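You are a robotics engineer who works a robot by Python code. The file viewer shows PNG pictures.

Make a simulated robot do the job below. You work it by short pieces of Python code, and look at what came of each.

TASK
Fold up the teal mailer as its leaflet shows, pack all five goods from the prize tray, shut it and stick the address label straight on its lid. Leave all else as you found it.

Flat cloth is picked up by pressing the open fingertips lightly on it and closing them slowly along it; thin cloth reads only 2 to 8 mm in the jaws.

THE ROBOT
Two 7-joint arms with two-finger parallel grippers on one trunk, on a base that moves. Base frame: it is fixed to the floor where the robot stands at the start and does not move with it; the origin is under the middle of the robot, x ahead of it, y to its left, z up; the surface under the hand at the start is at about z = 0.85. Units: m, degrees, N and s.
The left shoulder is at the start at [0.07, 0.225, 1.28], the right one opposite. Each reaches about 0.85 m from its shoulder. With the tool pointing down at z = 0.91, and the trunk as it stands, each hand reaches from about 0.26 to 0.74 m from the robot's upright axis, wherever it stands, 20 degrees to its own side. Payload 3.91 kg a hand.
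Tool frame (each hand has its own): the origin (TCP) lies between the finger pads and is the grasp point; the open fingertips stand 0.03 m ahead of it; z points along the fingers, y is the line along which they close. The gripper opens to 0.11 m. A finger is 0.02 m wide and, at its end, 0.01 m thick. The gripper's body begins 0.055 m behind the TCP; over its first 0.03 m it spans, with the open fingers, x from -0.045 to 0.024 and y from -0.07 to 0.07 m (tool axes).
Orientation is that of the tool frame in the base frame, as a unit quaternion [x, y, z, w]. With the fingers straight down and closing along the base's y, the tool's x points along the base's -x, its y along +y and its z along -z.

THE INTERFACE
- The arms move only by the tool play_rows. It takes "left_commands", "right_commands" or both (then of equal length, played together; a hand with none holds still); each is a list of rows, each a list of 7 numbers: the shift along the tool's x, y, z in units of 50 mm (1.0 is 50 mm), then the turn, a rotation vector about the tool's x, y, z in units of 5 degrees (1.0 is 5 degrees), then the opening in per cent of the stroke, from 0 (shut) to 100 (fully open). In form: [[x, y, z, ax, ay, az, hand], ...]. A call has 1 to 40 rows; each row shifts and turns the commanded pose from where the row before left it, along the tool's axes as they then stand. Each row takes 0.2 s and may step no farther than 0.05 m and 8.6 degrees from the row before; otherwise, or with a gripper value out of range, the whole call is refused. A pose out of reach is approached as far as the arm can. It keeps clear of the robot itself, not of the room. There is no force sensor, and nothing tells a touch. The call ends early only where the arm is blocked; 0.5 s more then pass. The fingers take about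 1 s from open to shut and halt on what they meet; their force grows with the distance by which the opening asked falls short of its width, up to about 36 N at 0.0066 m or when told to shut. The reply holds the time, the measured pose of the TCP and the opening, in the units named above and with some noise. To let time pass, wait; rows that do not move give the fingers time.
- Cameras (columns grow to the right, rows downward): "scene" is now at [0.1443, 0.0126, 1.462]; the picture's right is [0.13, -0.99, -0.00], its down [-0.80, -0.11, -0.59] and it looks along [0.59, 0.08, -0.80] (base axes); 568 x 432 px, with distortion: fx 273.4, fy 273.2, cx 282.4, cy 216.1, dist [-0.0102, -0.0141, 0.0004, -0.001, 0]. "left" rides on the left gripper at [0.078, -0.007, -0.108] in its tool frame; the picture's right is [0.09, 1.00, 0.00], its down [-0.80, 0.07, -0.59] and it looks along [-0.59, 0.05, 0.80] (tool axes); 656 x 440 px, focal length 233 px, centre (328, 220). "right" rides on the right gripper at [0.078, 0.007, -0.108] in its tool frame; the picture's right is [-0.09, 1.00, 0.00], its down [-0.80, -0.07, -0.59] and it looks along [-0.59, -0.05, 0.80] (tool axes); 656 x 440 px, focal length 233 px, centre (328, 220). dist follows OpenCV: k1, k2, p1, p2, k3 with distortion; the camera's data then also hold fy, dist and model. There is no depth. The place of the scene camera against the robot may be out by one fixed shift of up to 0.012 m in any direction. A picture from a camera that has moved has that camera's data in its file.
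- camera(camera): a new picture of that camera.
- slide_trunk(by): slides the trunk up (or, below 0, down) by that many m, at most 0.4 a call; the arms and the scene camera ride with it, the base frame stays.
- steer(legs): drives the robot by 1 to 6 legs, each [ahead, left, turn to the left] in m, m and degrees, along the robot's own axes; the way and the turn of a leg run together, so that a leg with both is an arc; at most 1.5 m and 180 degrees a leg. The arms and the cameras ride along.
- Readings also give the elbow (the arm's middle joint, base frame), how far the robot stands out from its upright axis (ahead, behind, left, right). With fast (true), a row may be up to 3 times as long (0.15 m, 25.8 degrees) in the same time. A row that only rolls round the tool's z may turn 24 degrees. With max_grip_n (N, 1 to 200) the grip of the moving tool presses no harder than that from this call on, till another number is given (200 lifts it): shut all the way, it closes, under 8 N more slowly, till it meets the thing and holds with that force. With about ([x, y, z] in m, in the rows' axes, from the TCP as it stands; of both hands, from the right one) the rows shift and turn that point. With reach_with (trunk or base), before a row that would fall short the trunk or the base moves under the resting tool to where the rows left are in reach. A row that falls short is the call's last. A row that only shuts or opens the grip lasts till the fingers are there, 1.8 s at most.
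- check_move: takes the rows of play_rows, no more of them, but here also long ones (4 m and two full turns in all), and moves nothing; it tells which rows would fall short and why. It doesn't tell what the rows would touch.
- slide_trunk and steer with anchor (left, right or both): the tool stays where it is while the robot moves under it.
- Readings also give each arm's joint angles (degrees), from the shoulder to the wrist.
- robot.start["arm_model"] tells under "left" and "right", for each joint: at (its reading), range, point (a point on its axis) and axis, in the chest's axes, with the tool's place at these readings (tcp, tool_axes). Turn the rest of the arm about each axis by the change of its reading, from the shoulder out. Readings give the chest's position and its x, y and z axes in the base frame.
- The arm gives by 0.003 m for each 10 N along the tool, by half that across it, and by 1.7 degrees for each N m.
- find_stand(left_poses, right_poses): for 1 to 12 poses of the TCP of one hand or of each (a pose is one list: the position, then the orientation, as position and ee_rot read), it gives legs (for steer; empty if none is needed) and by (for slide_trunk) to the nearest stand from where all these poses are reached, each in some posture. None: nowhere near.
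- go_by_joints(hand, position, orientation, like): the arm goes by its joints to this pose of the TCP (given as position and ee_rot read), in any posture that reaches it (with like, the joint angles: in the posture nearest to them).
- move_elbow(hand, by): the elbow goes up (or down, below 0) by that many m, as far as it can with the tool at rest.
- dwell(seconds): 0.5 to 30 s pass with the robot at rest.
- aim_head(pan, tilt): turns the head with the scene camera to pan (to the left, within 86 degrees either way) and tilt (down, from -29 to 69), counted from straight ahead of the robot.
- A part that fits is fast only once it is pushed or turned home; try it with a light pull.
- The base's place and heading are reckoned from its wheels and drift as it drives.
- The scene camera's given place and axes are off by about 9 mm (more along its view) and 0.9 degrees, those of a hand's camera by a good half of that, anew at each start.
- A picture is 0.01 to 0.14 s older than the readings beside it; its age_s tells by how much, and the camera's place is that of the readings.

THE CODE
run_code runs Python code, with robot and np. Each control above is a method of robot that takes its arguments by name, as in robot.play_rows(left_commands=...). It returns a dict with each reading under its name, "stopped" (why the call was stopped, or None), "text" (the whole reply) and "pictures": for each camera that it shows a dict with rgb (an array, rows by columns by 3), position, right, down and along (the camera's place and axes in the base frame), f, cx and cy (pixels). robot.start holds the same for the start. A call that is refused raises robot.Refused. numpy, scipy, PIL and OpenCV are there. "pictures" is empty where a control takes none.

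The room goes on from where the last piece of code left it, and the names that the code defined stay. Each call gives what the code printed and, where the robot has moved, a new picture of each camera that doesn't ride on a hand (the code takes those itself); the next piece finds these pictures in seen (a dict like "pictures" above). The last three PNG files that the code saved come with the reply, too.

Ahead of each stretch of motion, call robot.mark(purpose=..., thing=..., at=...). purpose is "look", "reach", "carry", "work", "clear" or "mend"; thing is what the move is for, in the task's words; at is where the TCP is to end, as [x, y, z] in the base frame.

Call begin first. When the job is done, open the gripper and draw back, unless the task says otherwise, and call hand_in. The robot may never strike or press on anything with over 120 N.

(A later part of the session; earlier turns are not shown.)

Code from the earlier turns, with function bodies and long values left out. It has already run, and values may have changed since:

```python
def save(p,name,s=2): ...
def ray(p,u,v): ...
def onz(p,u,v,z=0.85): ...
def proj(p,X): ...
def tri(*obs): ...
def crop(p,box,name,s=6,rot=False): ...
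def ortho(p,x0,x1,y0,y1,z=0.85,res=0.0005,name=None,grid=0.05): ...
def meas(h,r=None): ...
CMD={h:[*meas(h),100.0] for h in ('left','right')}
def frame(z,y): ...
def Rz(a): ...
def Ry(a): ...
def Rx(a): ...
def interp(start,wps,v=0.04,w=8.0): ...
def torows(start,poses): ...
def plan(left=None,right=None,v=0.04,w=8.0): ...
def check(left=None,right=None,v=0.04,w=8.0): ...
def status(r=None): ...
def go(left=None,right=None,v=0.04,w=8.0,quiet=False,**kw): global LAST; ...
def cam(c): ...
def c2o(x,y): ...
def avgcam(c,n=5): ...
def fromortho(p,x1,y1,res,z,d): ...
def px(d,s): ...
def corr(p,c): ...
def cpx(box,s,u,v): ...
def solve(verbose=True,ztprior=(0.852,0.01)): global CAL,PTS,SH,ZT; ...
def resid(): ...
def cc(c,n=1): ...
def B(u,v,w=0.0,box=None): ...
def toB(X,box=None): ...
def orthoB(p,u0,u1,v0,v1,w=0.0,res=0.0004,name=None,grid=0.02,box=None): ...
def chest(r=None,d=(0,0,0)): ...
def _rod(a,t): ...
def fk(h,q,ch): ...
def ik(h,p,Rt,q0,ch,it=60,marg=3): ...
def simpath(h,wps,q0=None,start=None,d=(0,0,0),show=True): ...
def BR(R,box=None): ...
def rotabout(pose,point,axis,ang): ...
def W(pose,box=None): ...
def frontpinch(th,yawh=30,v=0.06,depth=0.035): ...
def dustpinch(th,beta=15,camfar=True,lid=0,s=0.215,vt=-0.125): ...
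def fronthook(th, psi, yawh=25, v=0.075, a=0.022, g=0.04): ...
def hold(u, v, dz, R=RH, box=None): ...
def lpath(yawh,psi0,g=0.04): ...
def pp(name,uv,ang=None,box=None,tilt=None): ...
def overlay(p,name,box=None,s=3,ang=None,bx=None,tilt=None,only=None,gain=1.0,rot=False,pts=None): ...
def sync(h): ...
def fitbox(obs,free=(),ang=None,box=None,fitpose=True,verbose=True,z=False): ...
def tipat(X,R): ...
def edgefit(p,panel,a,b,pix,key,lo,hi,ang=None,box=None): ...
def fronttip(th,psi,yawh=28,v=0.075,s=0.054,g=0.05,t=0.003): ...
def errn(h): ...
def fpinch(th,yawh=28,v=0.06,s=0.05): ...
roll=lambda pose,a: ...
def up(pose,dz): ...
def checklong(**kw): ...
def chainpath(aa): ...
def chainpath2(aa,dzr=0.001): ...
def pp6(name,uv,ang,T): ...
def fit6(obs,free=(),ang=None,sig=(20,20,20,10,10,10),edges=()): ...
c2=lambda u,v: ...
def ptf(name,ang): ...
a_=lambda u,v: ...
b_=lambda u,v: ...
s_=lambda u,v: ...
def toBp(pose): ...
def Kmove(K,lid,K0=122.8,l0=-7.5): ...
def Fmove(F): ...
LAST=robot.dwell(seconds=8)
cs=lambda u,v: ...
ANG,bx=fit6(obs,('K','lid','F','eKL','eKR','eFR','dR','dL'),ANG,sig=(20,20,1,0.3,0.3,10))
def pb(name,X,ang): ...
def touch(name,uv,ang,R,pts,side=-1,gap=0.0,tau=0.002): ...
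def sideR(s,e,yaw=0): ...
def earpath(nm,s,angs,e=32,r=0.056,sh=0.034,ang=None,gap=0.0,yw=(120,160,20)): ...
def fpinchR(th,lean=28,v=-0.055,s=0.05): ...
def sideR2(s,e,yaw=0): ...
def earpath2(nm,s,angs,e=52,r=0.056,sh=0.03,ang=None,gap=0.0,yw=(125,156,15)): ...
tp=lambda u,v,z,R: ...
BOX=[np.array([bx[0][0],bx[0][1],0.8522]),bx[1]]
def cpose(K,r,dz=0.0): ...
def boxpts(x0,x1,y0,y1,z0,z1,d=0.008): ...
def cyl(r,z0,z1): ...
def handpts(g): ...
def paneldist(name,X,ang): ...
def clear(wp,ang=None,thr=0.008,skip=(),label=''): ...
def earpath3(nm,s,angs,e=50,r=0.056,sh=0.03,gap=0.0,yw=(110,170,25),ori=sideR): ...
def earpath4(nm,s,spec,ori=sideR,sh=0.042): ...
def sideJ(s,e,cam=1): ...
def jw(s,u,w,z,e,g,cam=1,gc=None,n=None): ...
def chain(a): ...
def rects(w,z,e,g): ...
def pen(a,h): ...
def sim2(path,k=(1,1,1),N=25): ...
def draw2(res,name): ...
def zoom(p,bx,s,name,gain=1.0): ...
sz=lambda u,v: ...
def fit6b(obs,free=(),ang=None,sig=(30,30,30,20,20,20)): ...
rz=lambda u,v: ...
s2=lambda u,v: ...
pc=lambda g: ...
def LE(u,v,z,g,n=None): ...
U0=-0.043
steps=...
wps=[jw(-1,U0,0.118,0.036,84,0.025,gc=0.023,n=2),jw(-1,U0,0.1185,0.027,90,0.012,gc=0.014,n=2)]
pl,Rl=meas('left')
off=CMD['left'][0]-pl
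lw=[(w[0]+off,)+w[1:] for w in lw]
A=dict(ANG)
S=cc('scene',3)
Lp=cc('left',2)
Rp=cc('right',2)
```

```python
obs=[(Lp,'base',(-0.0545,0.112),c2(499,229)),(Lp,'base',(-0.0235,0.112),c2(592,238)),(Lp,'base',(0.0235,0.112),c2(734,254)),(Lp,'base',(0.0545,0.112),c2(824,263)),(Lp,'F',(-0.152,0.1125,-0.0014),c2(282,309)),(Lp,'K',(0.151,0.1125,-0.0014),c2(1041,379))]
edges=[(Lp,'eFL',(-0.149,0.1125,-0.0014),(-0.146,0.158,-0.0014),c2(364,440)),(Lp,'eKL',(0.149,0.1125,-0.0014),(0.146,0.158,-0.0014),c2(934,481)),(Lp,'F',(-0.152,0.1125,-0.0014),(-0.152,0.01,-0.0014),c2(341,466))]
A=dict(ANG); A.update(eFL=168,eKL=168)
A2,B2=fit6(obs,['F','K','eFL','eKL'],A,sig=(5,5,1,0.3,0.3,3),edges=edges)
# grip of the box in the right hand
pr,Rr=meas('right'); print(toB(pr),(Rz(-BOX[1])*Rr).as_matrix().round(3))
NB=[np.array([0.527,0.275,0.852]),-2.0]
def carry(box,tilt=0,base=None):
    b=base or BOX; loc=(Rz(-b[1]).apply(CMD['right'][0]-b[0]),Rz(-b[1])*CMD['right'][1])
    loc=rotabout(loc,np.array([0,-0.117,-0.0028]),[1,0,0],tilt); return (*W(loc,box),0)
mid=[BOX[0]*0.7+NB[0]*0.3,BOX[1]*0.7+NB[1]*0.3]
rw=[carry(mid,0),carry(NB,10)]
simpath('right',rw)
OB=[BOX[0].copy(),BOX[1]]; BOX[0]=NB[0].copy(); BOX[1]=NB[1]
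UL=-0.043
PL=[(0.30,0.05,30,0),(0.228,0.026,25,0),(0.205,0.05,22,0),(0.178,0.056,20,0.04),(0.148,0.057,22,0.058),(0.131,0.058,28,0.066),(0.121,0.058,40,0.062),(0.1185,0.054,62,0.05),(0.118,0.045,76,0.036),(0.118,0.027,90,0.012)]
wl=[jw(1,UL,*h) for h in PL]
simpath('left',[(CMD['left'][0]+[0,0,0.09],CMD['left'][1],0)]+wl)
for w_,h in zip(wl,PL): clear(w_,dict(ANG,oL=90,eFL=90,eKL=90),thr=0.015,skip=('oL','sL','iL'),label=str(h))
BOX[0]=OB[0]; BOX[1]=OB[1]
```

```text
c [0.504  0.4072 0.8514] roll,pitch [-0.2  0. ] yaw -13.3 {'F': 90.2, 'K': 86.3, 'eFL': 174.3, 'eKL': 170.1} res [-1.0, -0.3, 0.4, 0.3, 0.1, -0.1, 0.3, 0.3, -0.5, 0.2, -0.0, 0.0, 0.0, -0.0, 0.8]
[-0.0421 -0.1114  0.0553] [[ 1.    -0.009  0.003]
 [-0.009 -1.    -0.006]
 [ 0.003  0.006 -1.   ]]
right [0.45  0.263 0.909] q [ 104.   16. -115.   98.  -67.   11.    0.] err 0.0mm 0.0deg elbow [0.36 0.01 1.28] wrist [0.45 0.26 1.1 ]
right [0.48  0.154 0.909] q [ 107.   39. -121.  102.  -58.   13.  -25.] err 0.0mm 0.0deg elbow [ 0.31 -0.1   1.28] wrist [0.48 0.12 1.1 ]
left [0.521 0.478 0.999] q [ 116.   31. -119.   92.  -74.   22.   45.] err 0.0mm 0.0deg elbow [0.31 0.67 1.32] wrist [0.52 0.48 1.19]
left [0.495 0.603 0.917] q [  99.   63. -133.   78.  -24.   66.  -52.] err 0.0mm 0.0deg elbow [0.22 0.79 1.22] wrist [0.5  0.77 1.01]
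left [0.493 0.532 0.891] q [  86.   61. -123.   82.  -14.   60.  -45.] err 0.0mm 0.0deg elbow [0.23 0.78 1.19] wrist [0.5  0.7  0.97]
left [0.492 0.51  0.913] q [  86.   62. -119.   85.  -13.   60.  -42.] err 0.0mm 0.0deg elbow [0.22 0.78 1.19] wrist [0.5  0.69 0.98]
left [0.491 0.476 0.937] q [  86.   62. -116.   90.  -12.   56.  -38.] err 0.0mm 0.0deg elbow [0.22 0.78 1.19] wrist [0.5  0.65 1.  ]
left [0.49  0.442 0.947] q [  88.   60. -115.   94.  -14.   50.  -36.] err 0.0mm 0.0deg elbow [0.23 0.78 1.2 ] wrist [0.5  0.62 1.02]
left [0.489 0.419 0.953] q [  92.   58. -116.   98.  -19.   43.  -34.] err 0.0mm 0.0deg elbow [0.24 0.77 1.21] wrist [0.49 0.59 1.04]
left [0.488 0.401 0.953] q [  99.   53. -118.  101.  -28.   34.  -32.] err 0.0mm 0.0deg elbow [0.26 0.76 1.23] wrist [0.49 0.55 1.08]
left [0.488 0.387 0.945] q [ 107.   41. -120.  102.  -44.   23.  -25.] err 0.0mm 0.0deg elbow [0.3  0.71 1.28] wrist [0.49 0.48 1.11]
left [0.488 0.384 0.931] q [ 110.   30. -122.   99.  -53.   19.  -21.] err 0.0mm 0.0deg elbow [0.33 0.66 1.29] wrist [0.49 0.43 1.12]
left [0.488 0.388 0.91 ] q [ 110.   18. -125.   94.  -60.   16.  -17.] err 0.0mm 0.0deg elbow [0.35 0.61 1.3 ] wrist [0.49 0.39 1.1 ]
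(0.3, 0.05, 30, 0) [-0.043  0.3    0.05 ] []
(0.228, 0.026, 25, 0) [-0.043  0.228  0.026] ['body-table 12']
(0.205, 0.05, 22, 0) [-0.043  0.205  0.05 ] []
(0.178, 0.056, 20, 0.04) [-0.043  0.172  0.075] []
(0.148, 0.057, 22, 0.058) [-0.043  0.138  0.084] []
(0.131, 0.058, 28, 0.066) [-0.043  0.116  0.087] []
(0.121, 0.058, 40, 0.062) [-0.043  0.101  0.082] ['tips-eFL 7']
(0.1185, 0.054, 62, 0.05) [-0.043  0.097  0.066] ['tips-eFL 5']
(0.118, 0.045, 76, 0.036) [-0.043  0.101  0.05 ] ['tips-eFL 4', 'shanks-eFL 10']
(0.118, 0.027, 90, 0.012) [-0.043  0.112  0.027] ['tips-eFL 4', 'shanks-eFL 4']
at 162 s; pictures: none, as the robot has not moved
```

```python
BOX[0]=np.array([0.5043,0.4062,0.852]); BOX[1]=-13.0
sync('left')
GR=(Rz(-BOX[1]).apply(CMD['right'][0]-BOX[0]),Rz(-BOX[1])*CMD['right'][1])
def carry(box,tilt=0,dz=0,n=None):
    loc=rotabout(GR,np.array([0,-0.117,-0.0028]),[1,0,0],tilt); p,R=W(loc,box); return (p+[0,0,dz],R,0)+((n,) if n else ())
l1=[LE(0,0.076,0.05,0.075,1),LE(0,0.080,0.10,0.04,2),LE(-0.01,0.13,0.115,0.0,2)]
mid=[BOX[0]*0.75+NB[0]*0.25,BOX[1]*0.8+NB[1]*0.2]
rw=[(None,None,0,4),carry(mid,0,0.001,n=3),carry(NB,10,0.001,n=8)]
BOX[0]=NB[0].copy(); BOX[1]=NB[1]
lw=l1+[jw(1,UL,0.285,0.085,45,0,n=12),jw(1,UL,0.296,0.040,33,0,n=2)]
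for p_ in interp(lw[2][:3],[lw[3]])[::2]: print(np.round(p_[0],3),np.round(p_[0]+p_[1].apply([0.103,0,-0.12]),3))
robot.mark(purpose='carry',thing='teal mailer (onto the table, left side raised for the left hand)',at=list(rw[-1][0]))
go(left=lw,right=rw)
S=cc('scene',4); Lp=cc('left',2); Rp=cc('right',2)
ANG.update(eFL=88,eKL=87,F=89,K=87); TILT=(np.array([0,-0.117,-0.0028]),[1,0,0],10)
overlay(S,'s.png',s=4,bx=(110,55,400,270),gain=1.3,tilt=TILT); overlay(Lp,'l.png',s=2,gain=1.3,tilt=TILT)
```

```text
[0.521 0.539 0.996] [0.55  0.643 1.111]
[0.517 0.547 0.989] [0.559 0.656 1.095]
[0.512 0.555 0.982] [0.569 0.665 1.081]
[0.507 0.563 0.975] [0.58  0.669 1.067]
[0.502 0.571 0.969] [0.589 0.67  1.056]
[0.497 0.579 0.962] [0.597 0.667 1.047]
left p [0.4937 0.5971 0.9101] err mm [-1.5 -0.8  1.5] rot err [-0.3 -0.4 -0.1] open 0.0 q [95.3, 65.0, -124.1, 80.5, -35.6, 60.7, -59.8]
right p [0.4788 0.1516 0.9126] err mm [-1.9 -1.5  2.3] rot err [-0.4  0.1 -0. ] open 0.008 q [107.5, 40.4, -121.0, 104.1, -58.9, 12.1, -24.8]
at 167 s; pictures: scene, s.png, l.png
```

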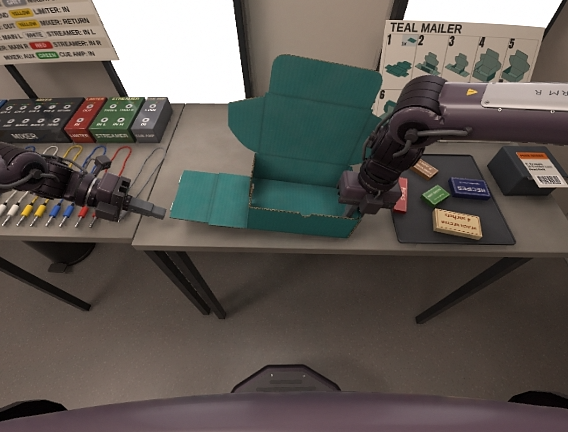

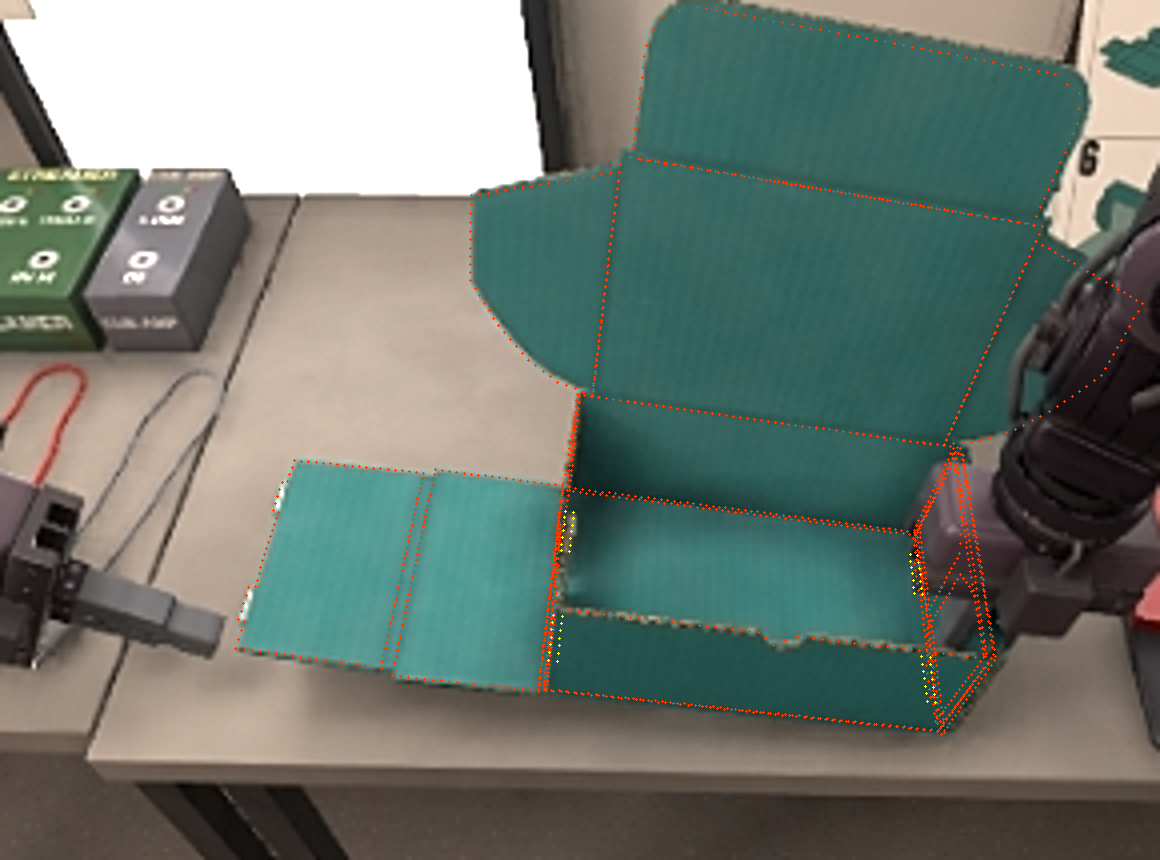

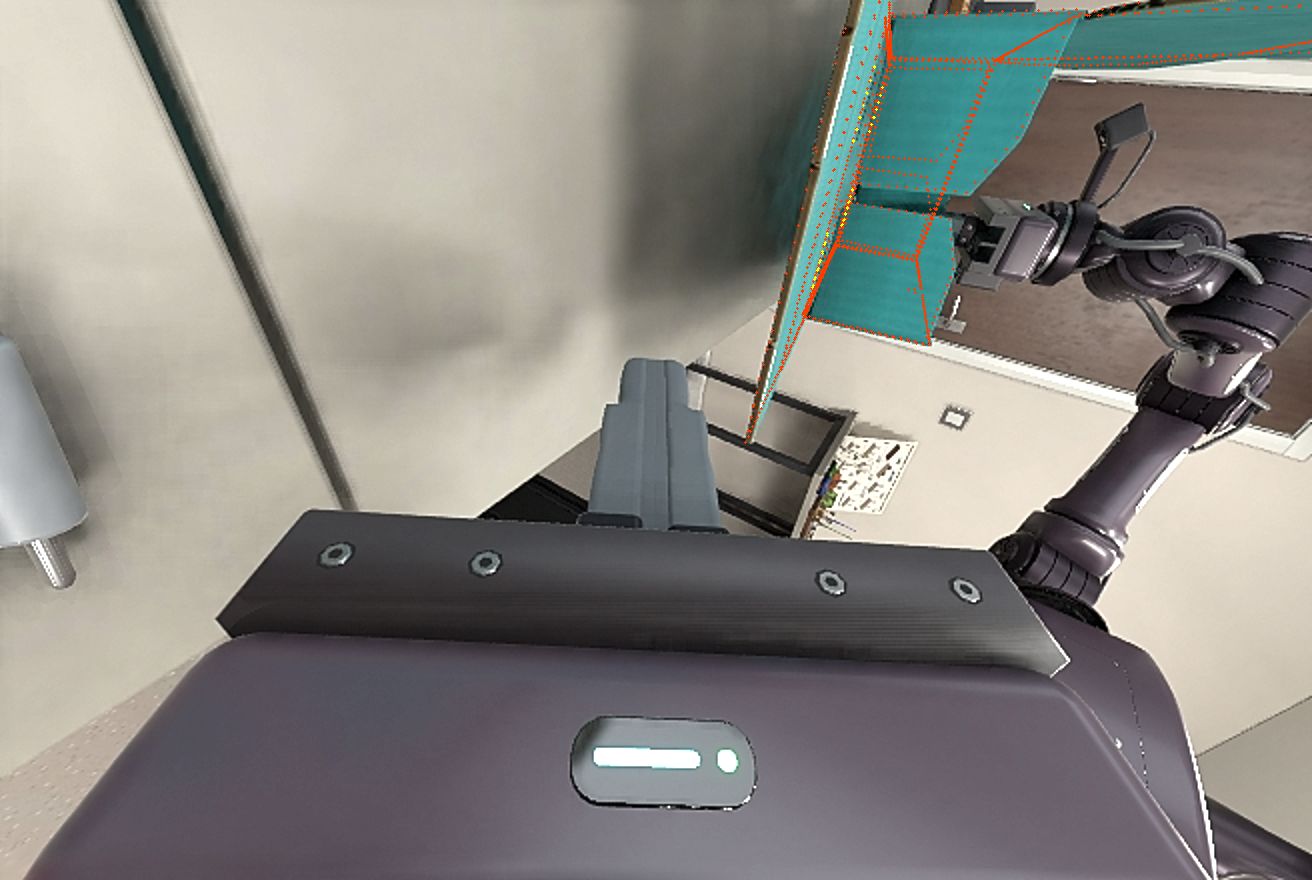

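```python
sync('left')
offR=meas('right')[0]-CMD['right'][0]
lw=[jw(1,UL,0.232,0.027,27,0,n=3),jw(1,UL,0.228,0.047,23,0.010,gc=0.016,n=3),jw(1,UL,0.2035,0.058,21,0.035,gc=0.042,n=2),jw(1,UL,0.182,0.058,21,0.048,gc=0.05,n=1)]
rw=[(None,None,0,3),carry(NB,0,-0.0015,n=4)]
robot.mark(purpose='work',thing='left side wall of the teal mailer',at=list(lw[-1][0]))
go(left=lw,right=rw)
S=cc('scene',4); Lp=cc('left',2); Rp=cc('right',2)
A=dict(ANG); A.update(oL=62,sL=10,iL=9)
overlay(S,'s.png',s=4,bx=(110,55,400,270),gain=1.3,ang=A); overlay(Lp,'l.png',s=2,gain=1.3,ang=A); overlay(Rp,'r.png',s=2,gain=1.3,ang=A)
```

```text
left p [0.4895 0.4781 0.942 ] err mm [-1.6 -0.2 -1.3] rot err [0.  0.1 0.1] open 0.0496 q [81.4, 64.5, -106.7, 92.1, -22.6, 54.5, -43.4]
right p [0.4797 0.1628 0.9077] err mm [-1.4 -0.9 -0.3] rot err [-0.3 -0.1  0.2] open 0.008 q [107.7, 30.3, -121.3, 101.0, -65.7, 10.4, -19.5]
at 170 s; pictures: scene, s.png, l.png, r.png
```

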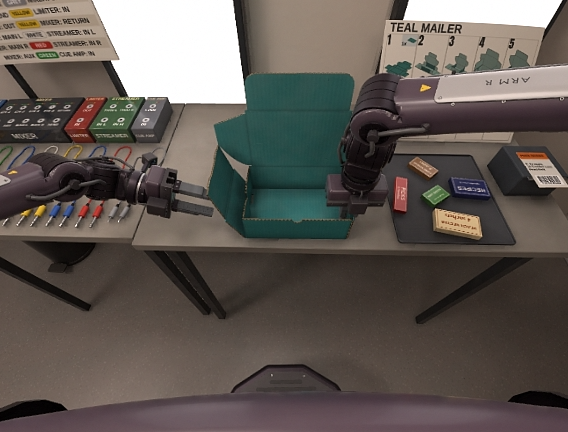

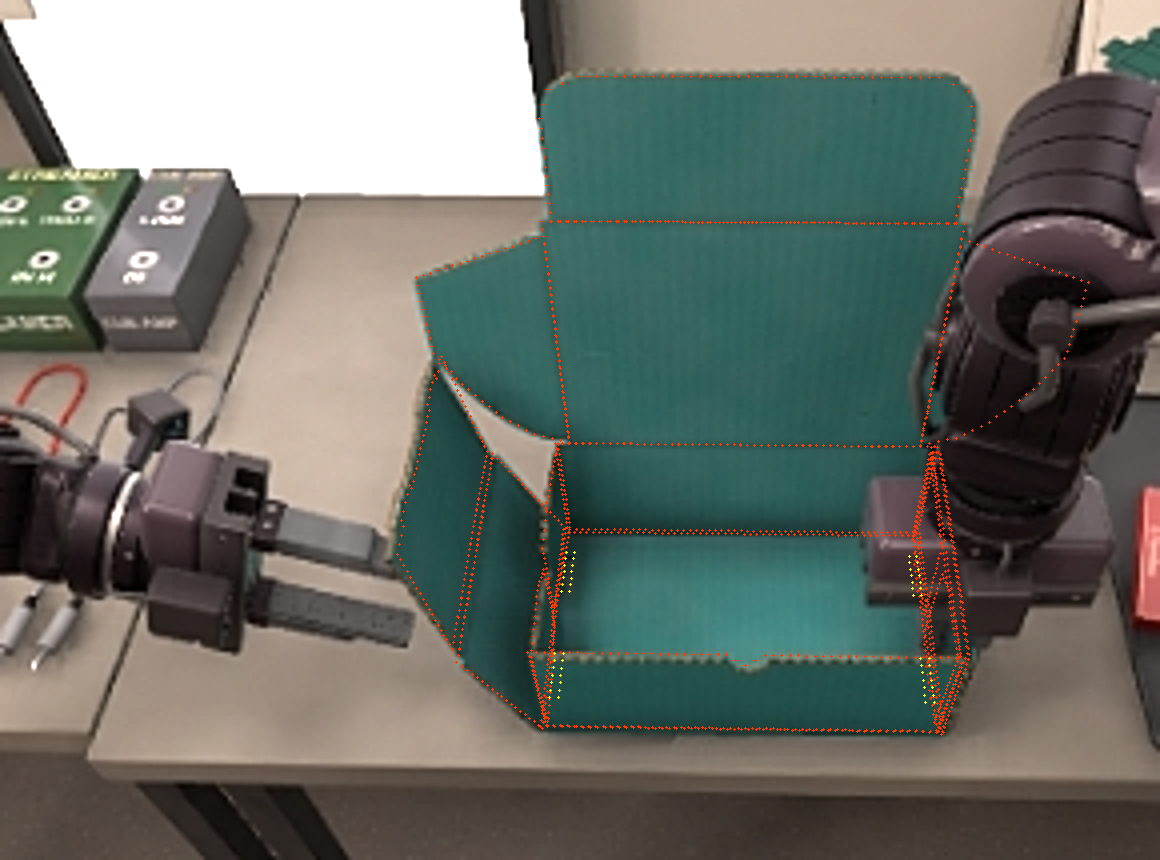

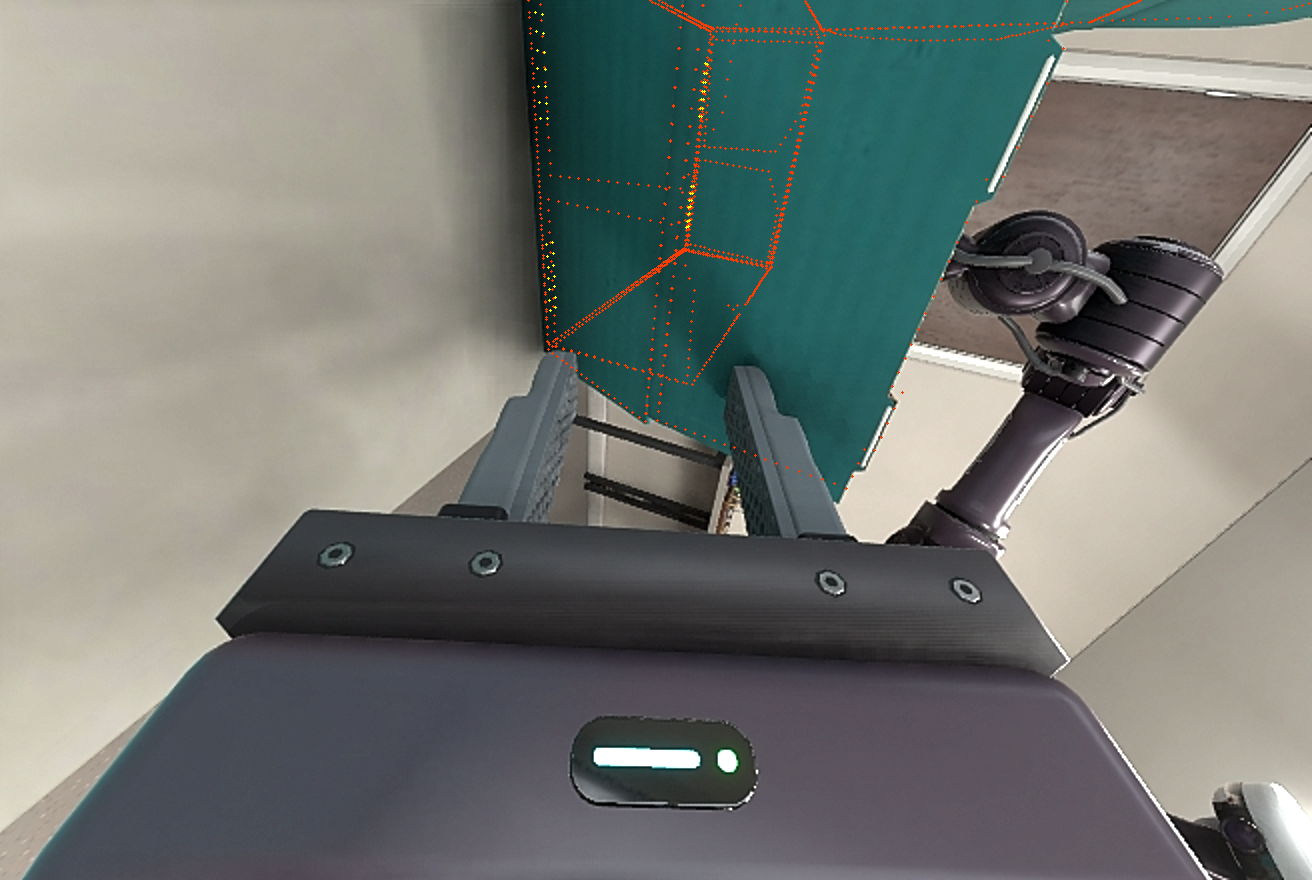

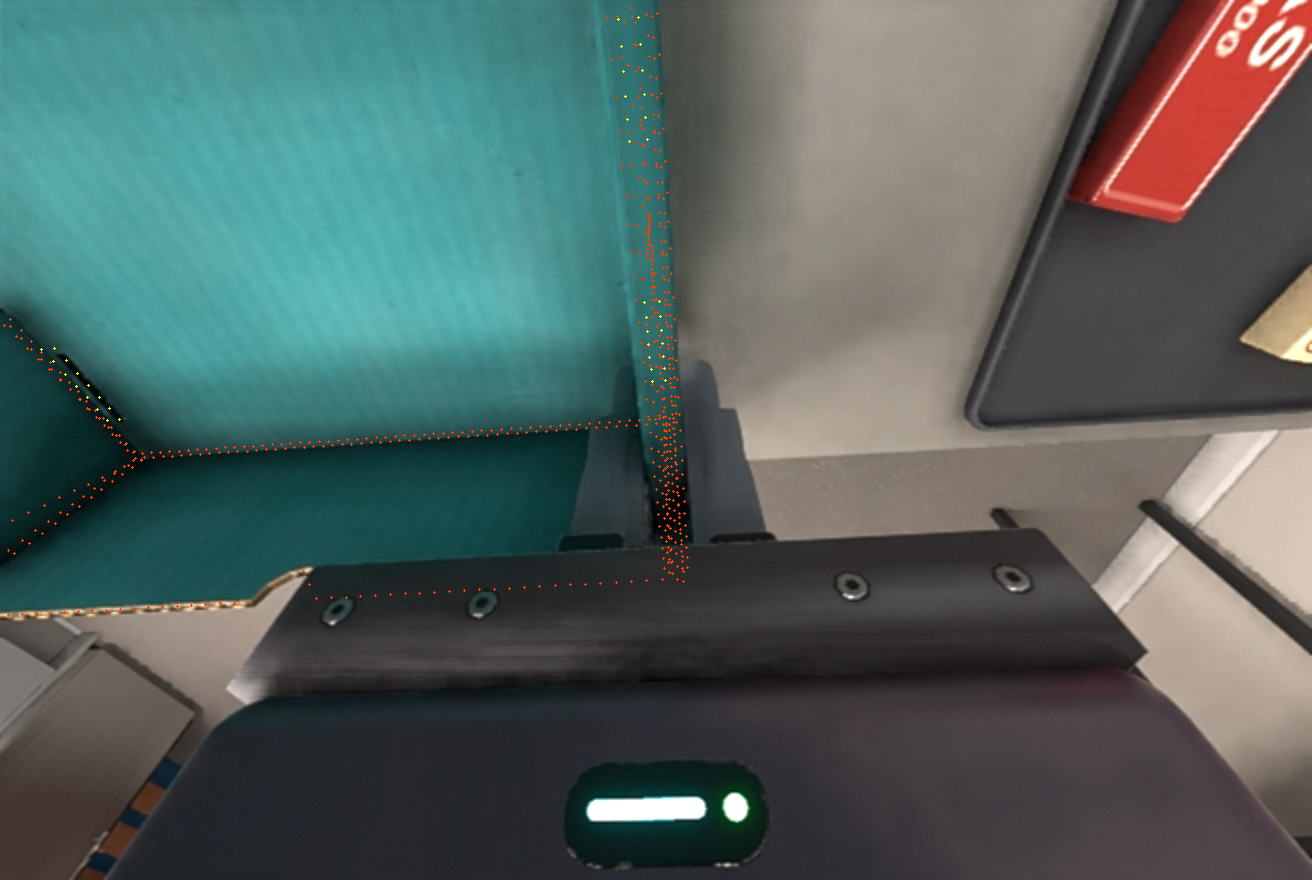

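```python
sync('left')
st1=[(0.155,0.058,23,0.056,0.058,2),(0.131,0.059,29,0.060,0.061,2)]
st2=[(0.1195,0.058,42,0.061,0.061,2),(0.1185,0.054,57,0.056,0.054,2)]
robot.mark(purpose='work',thing='left side wall and inner panel of the teal mailer',at=list(jw(1,UL,*st2[-1][:4])[0]))
for st in (st1,st2):
    ok=go(left=[jw(1,UL,*h[:4],gc=h[4],n=h[5]) for h in st],quiet=True); e=errn('left'); print(e,errn('right'),LAST['left_opening'])
    if not ok or np.abs(e).max()>4.5: break
S=cc('scene',4); Lp=cc('left',2)
A=dict(ANG); A.update(oL=90,sL=44,iL=44,eFL=90,eKL=90)
overlay(S,'s.png',s=4,bx=(110,55,400,270),gain=1.3,ang=A); overlay(Lp,'l.png',s=2,gain=1.3,ang=A); zoom(S,(225,170,285,245),14,'s2.png',1.8)
```

```text
[ 2.4  0.8 -0. ] [-1.2 -2.9  0.2] 0.0603
[ 2.  -2.4  0.5] [-1.4 -3.1  0.2] 0.0538
at 172 s; pictures: scene, s.png, l.png, s2.png
```

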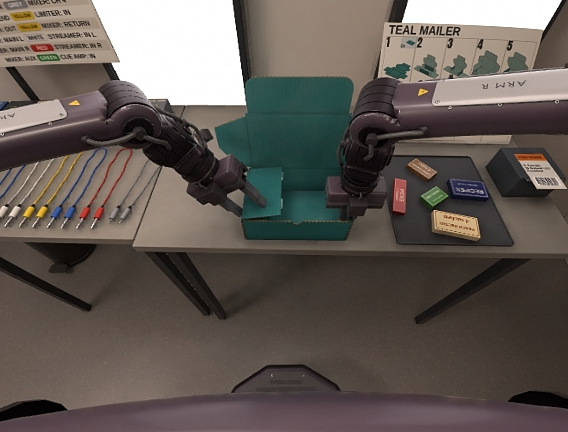

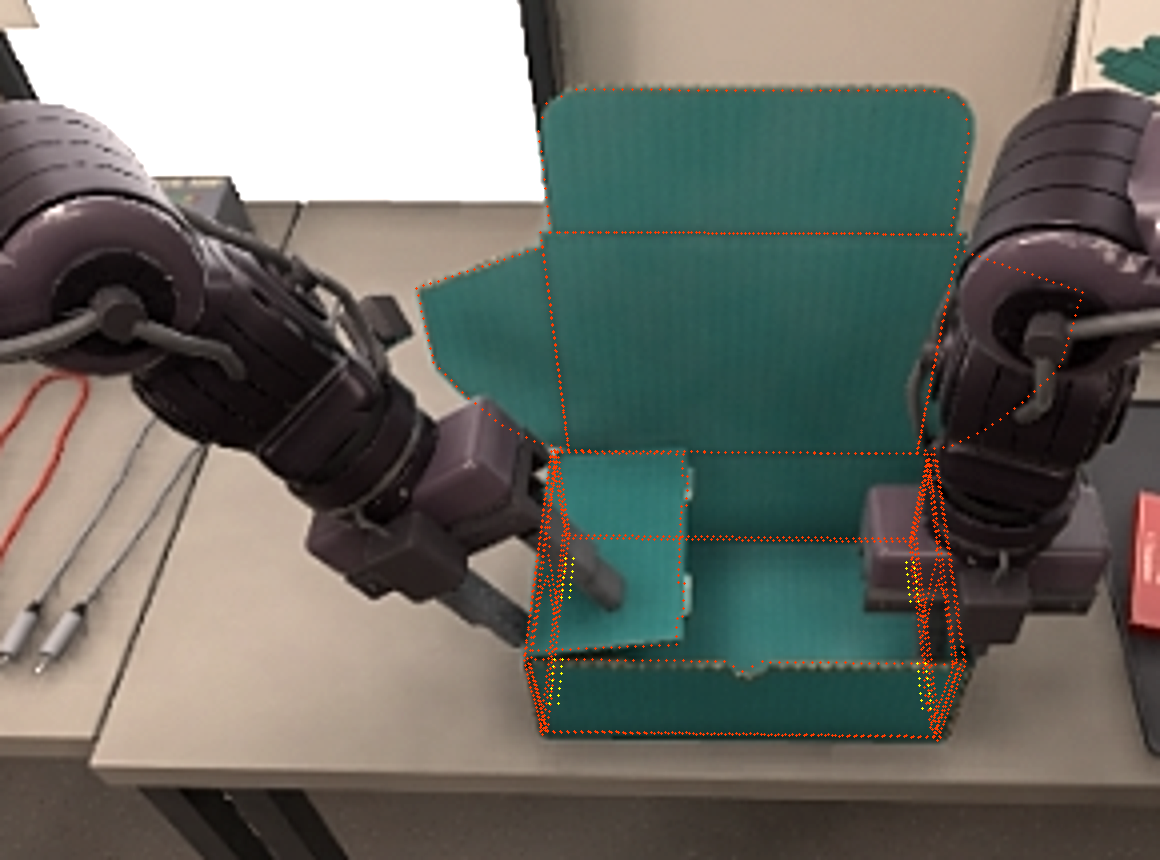

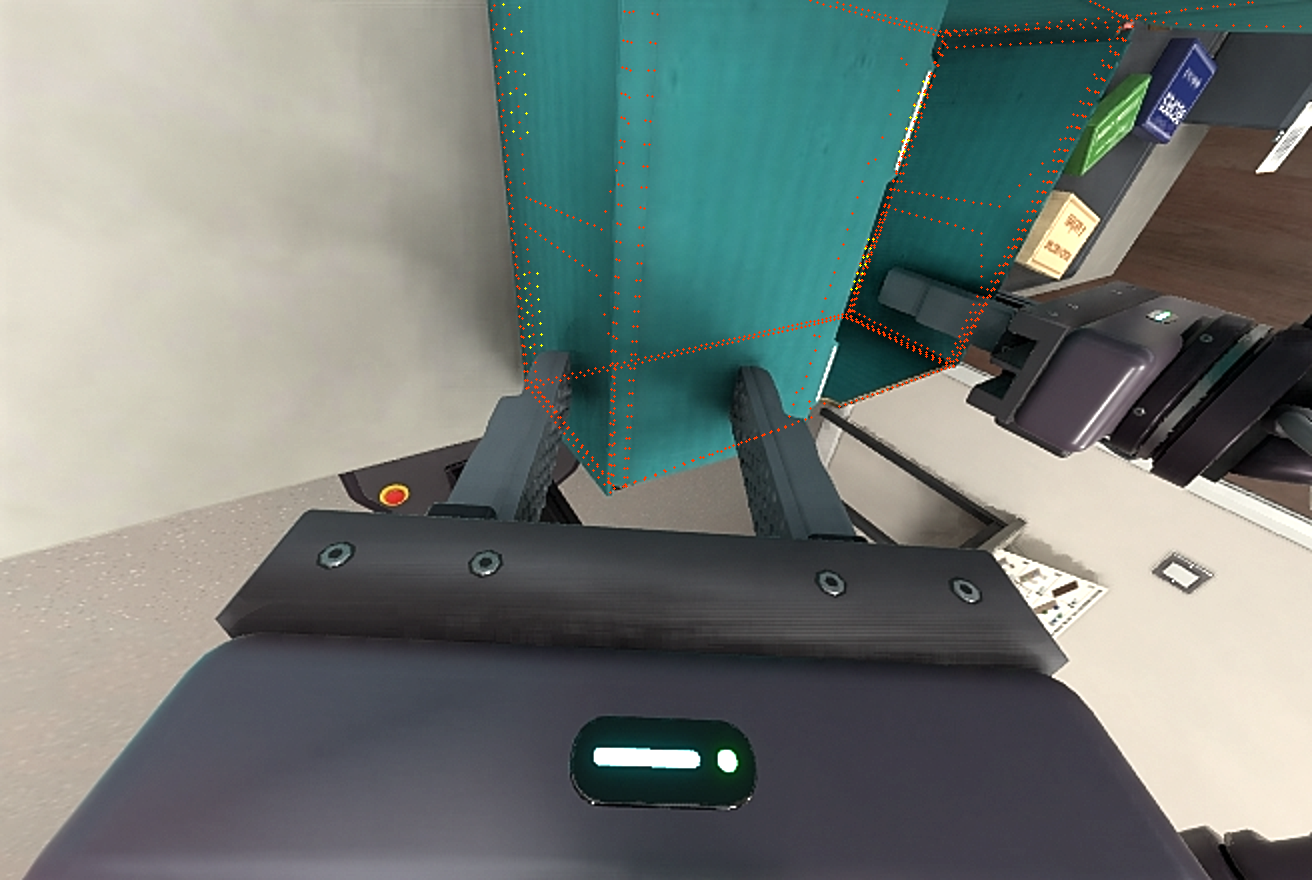

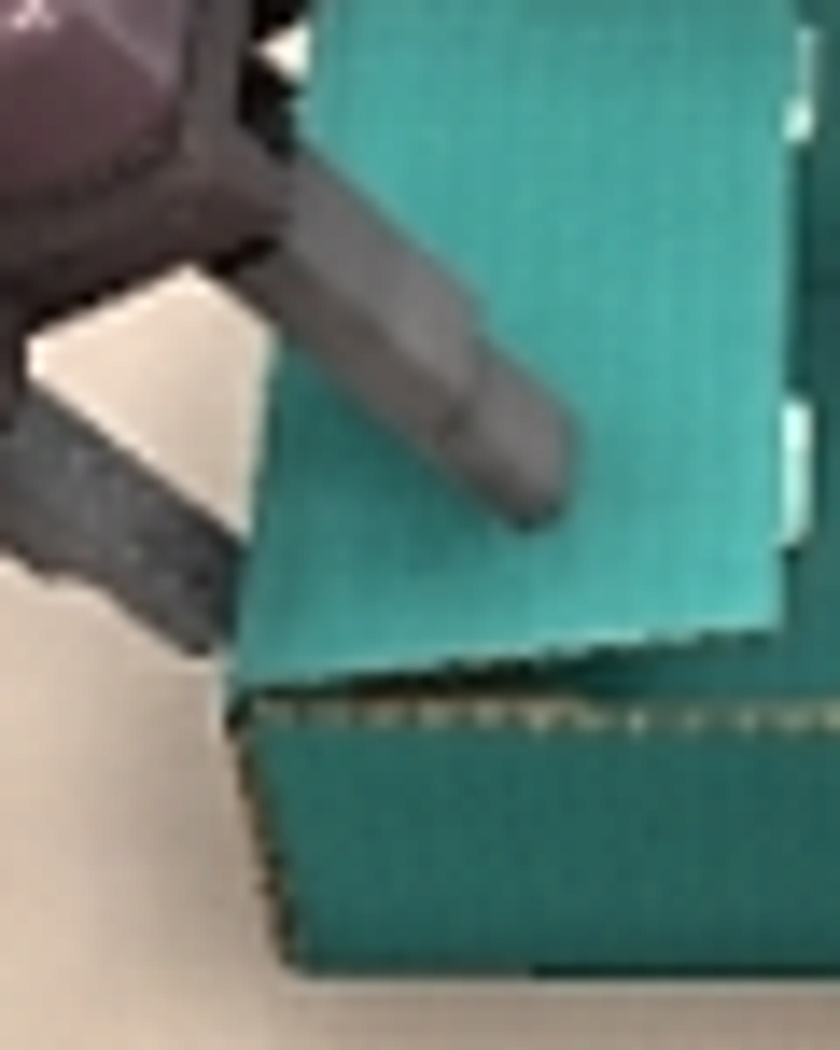

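```python
st1=[(0.1187,0.050,67,0.050,0.048,2)]
st2=[(0.1185,0.042,77.5,0.040,0.036,2),(0.1185,0.035,84,0.026,0.023,2),(0.1187,0.027,90,0.012,0.014,2)]
robot.mark(purpose='work',thing='left inner panel of the teal mailer (roll over, press tabs into slots)',at=list(jw(1,UL,*st2[-1][:4])[0]))
ok=go(left=[jw(1,UL,*h[:4],gc=h[4],n=h[5]) for h in st1],quiet=True); e=errn('left'); print(e,errn('right'),LAST['left_opening'])
if ok and e[2]<4.5:
    go(left=[jw(1,UL,*h[:4],gc=h[4],n=h[5]) for h in st2]+[(None,None,0,1)],max_grip_n=30)
S=cc('scene',4); Lp=cc('left',3); Rp=cc('right',3)
A=dict(ANG); A.update(oL=90,sL=90,iL=90,eFL=90,eKL=90)
overlay(S,'s.png',s=4,bx=(110,55,400,270),gain=1.3,ang=A); overlay(Lp,'l.png',s=2,gain=1.3,ang=A,only=['base','F','sL']); zoom(Rp,(0,0,656,440),2,'r.png',1.6)
```

```text
[ 2.2 -0.   2.8] [-1.3 -2.5 -0.2] 0.0479
left p [0.4897 0.3817 0.9186] err mm [ 1.7 -7.4  9.1] rot err [-1.3  0.  -0.2] open 0.0203 q [103.4, 22.5, -113.4, 93.9, -69.7, 11.3, -21.3]
right p [0.4786 0.1625 0.9071] err mm [-2.5 -1.2 -0.9] rot err [-0.1  0.  -0. ] open 0.008 q [107.4, 30.2, -120.9, 100.7, -66.0, 10.4, -19.4]
at 175 s; pictures: scene, s.png, l.png, r.png
```

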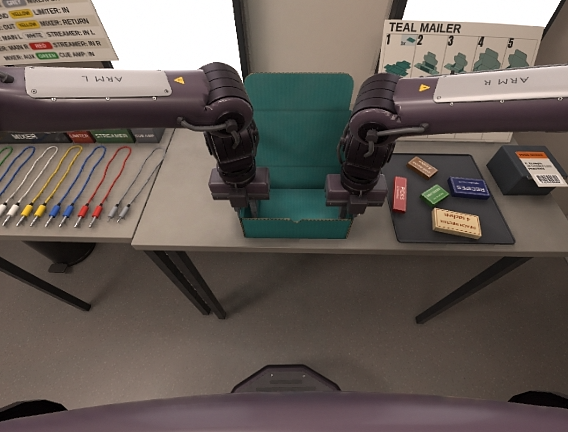

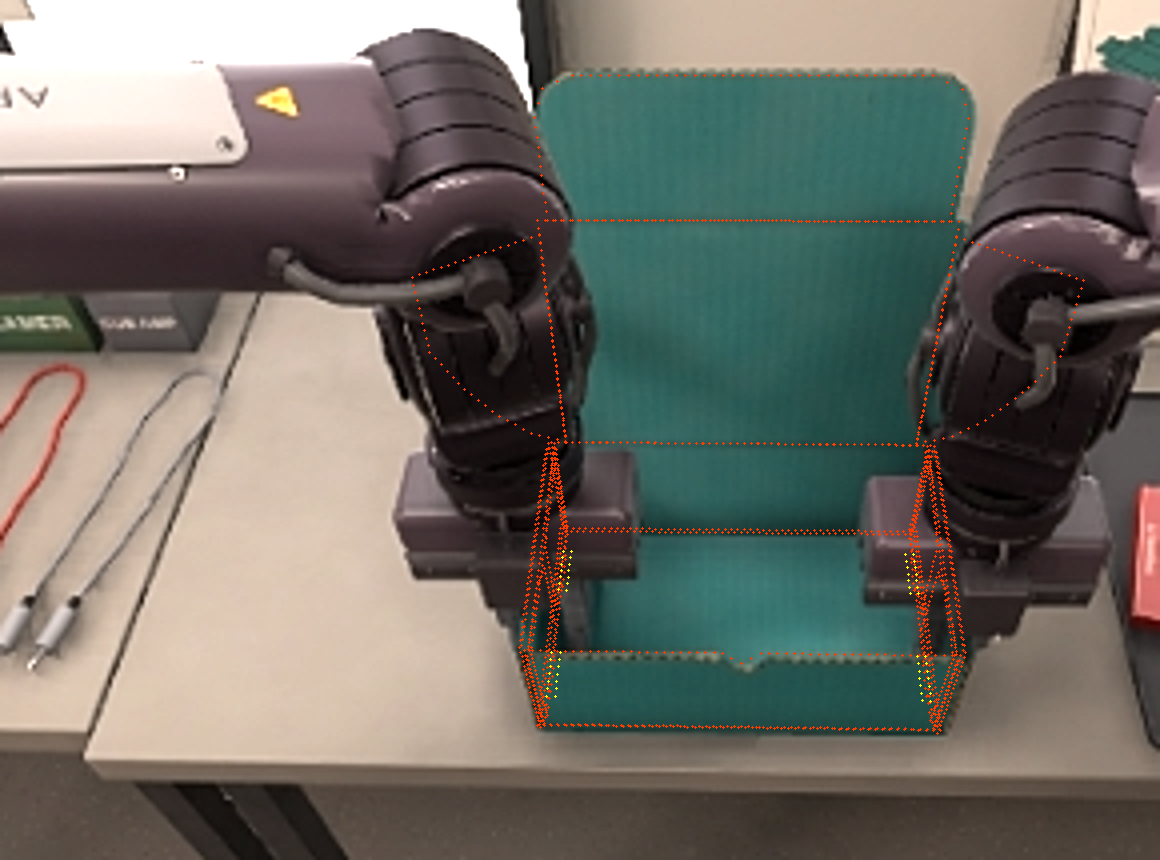

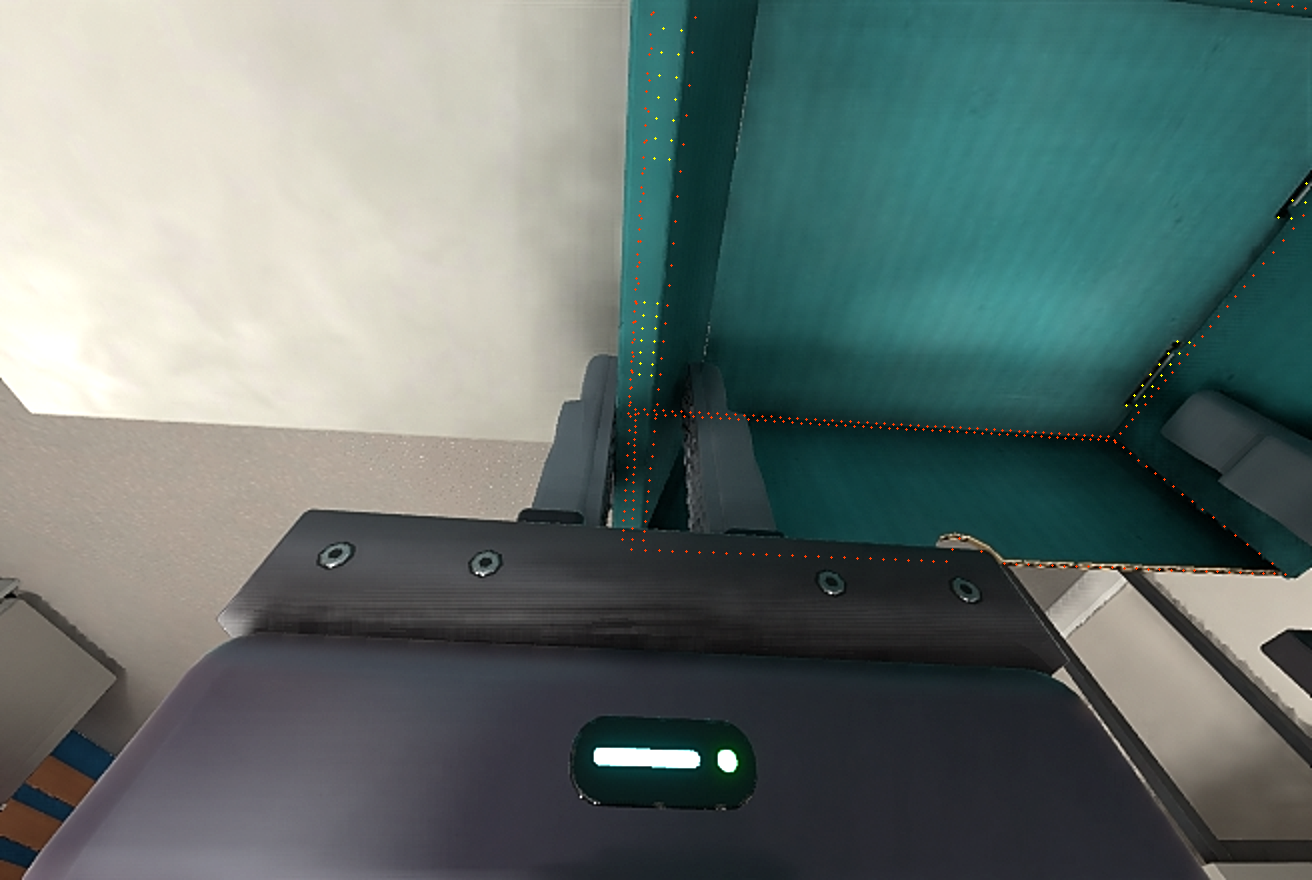

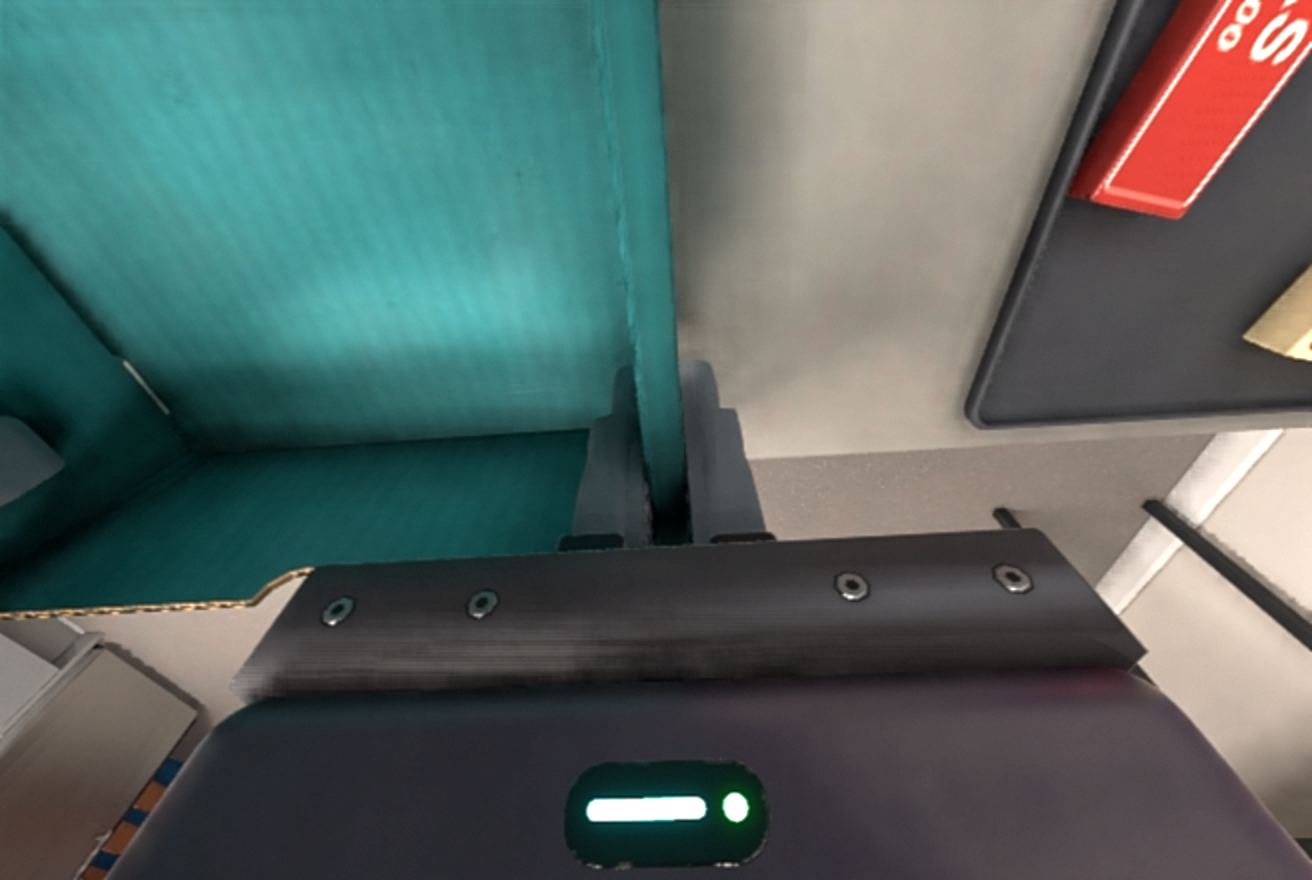

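```python
robot.mark(purpose='work',thing='left inner panel of the teal mailer (press tabs into slots)',at=list(CMD['left'][0]+[0,0,0.011]))
go(left=[(CMD['left'][0]+[0,0,0.011],None,0,2),(None,None,0,2)])
S=cc('scene',4); Lp=cc('left',3); Rp=cc('right',3)
overlay(Lp,'l.png',s=2,gain=1.3,ang=A,only=['base','F','sL']); zoom(Rp,(0,80,200,300),5,'r.png',2.6); zoom(Lp,(520,60,656,240),6,'l2.png',2.2)
```

```text
left p [0.4893 0.3851 0.9213] err mm [ 1.3 -4.   0.8] rot err [-0.9  0.1  0.3] open 0.0196 q [103.8, 22.8, -113.1, 94.6, -70.4, 11.4, -20.8]
right p [0.4798 0.1663 0.9076] err mm [-1.3  2.6 -0.4] rot err [ 0.3 -0.   0.3] open 0.0081 q [107.5, 30.6, -120.7, 101.1, -65.6, 10.5, -19.6]
at 176 s; pictures: scene, l.png, r.png, l2.png
```

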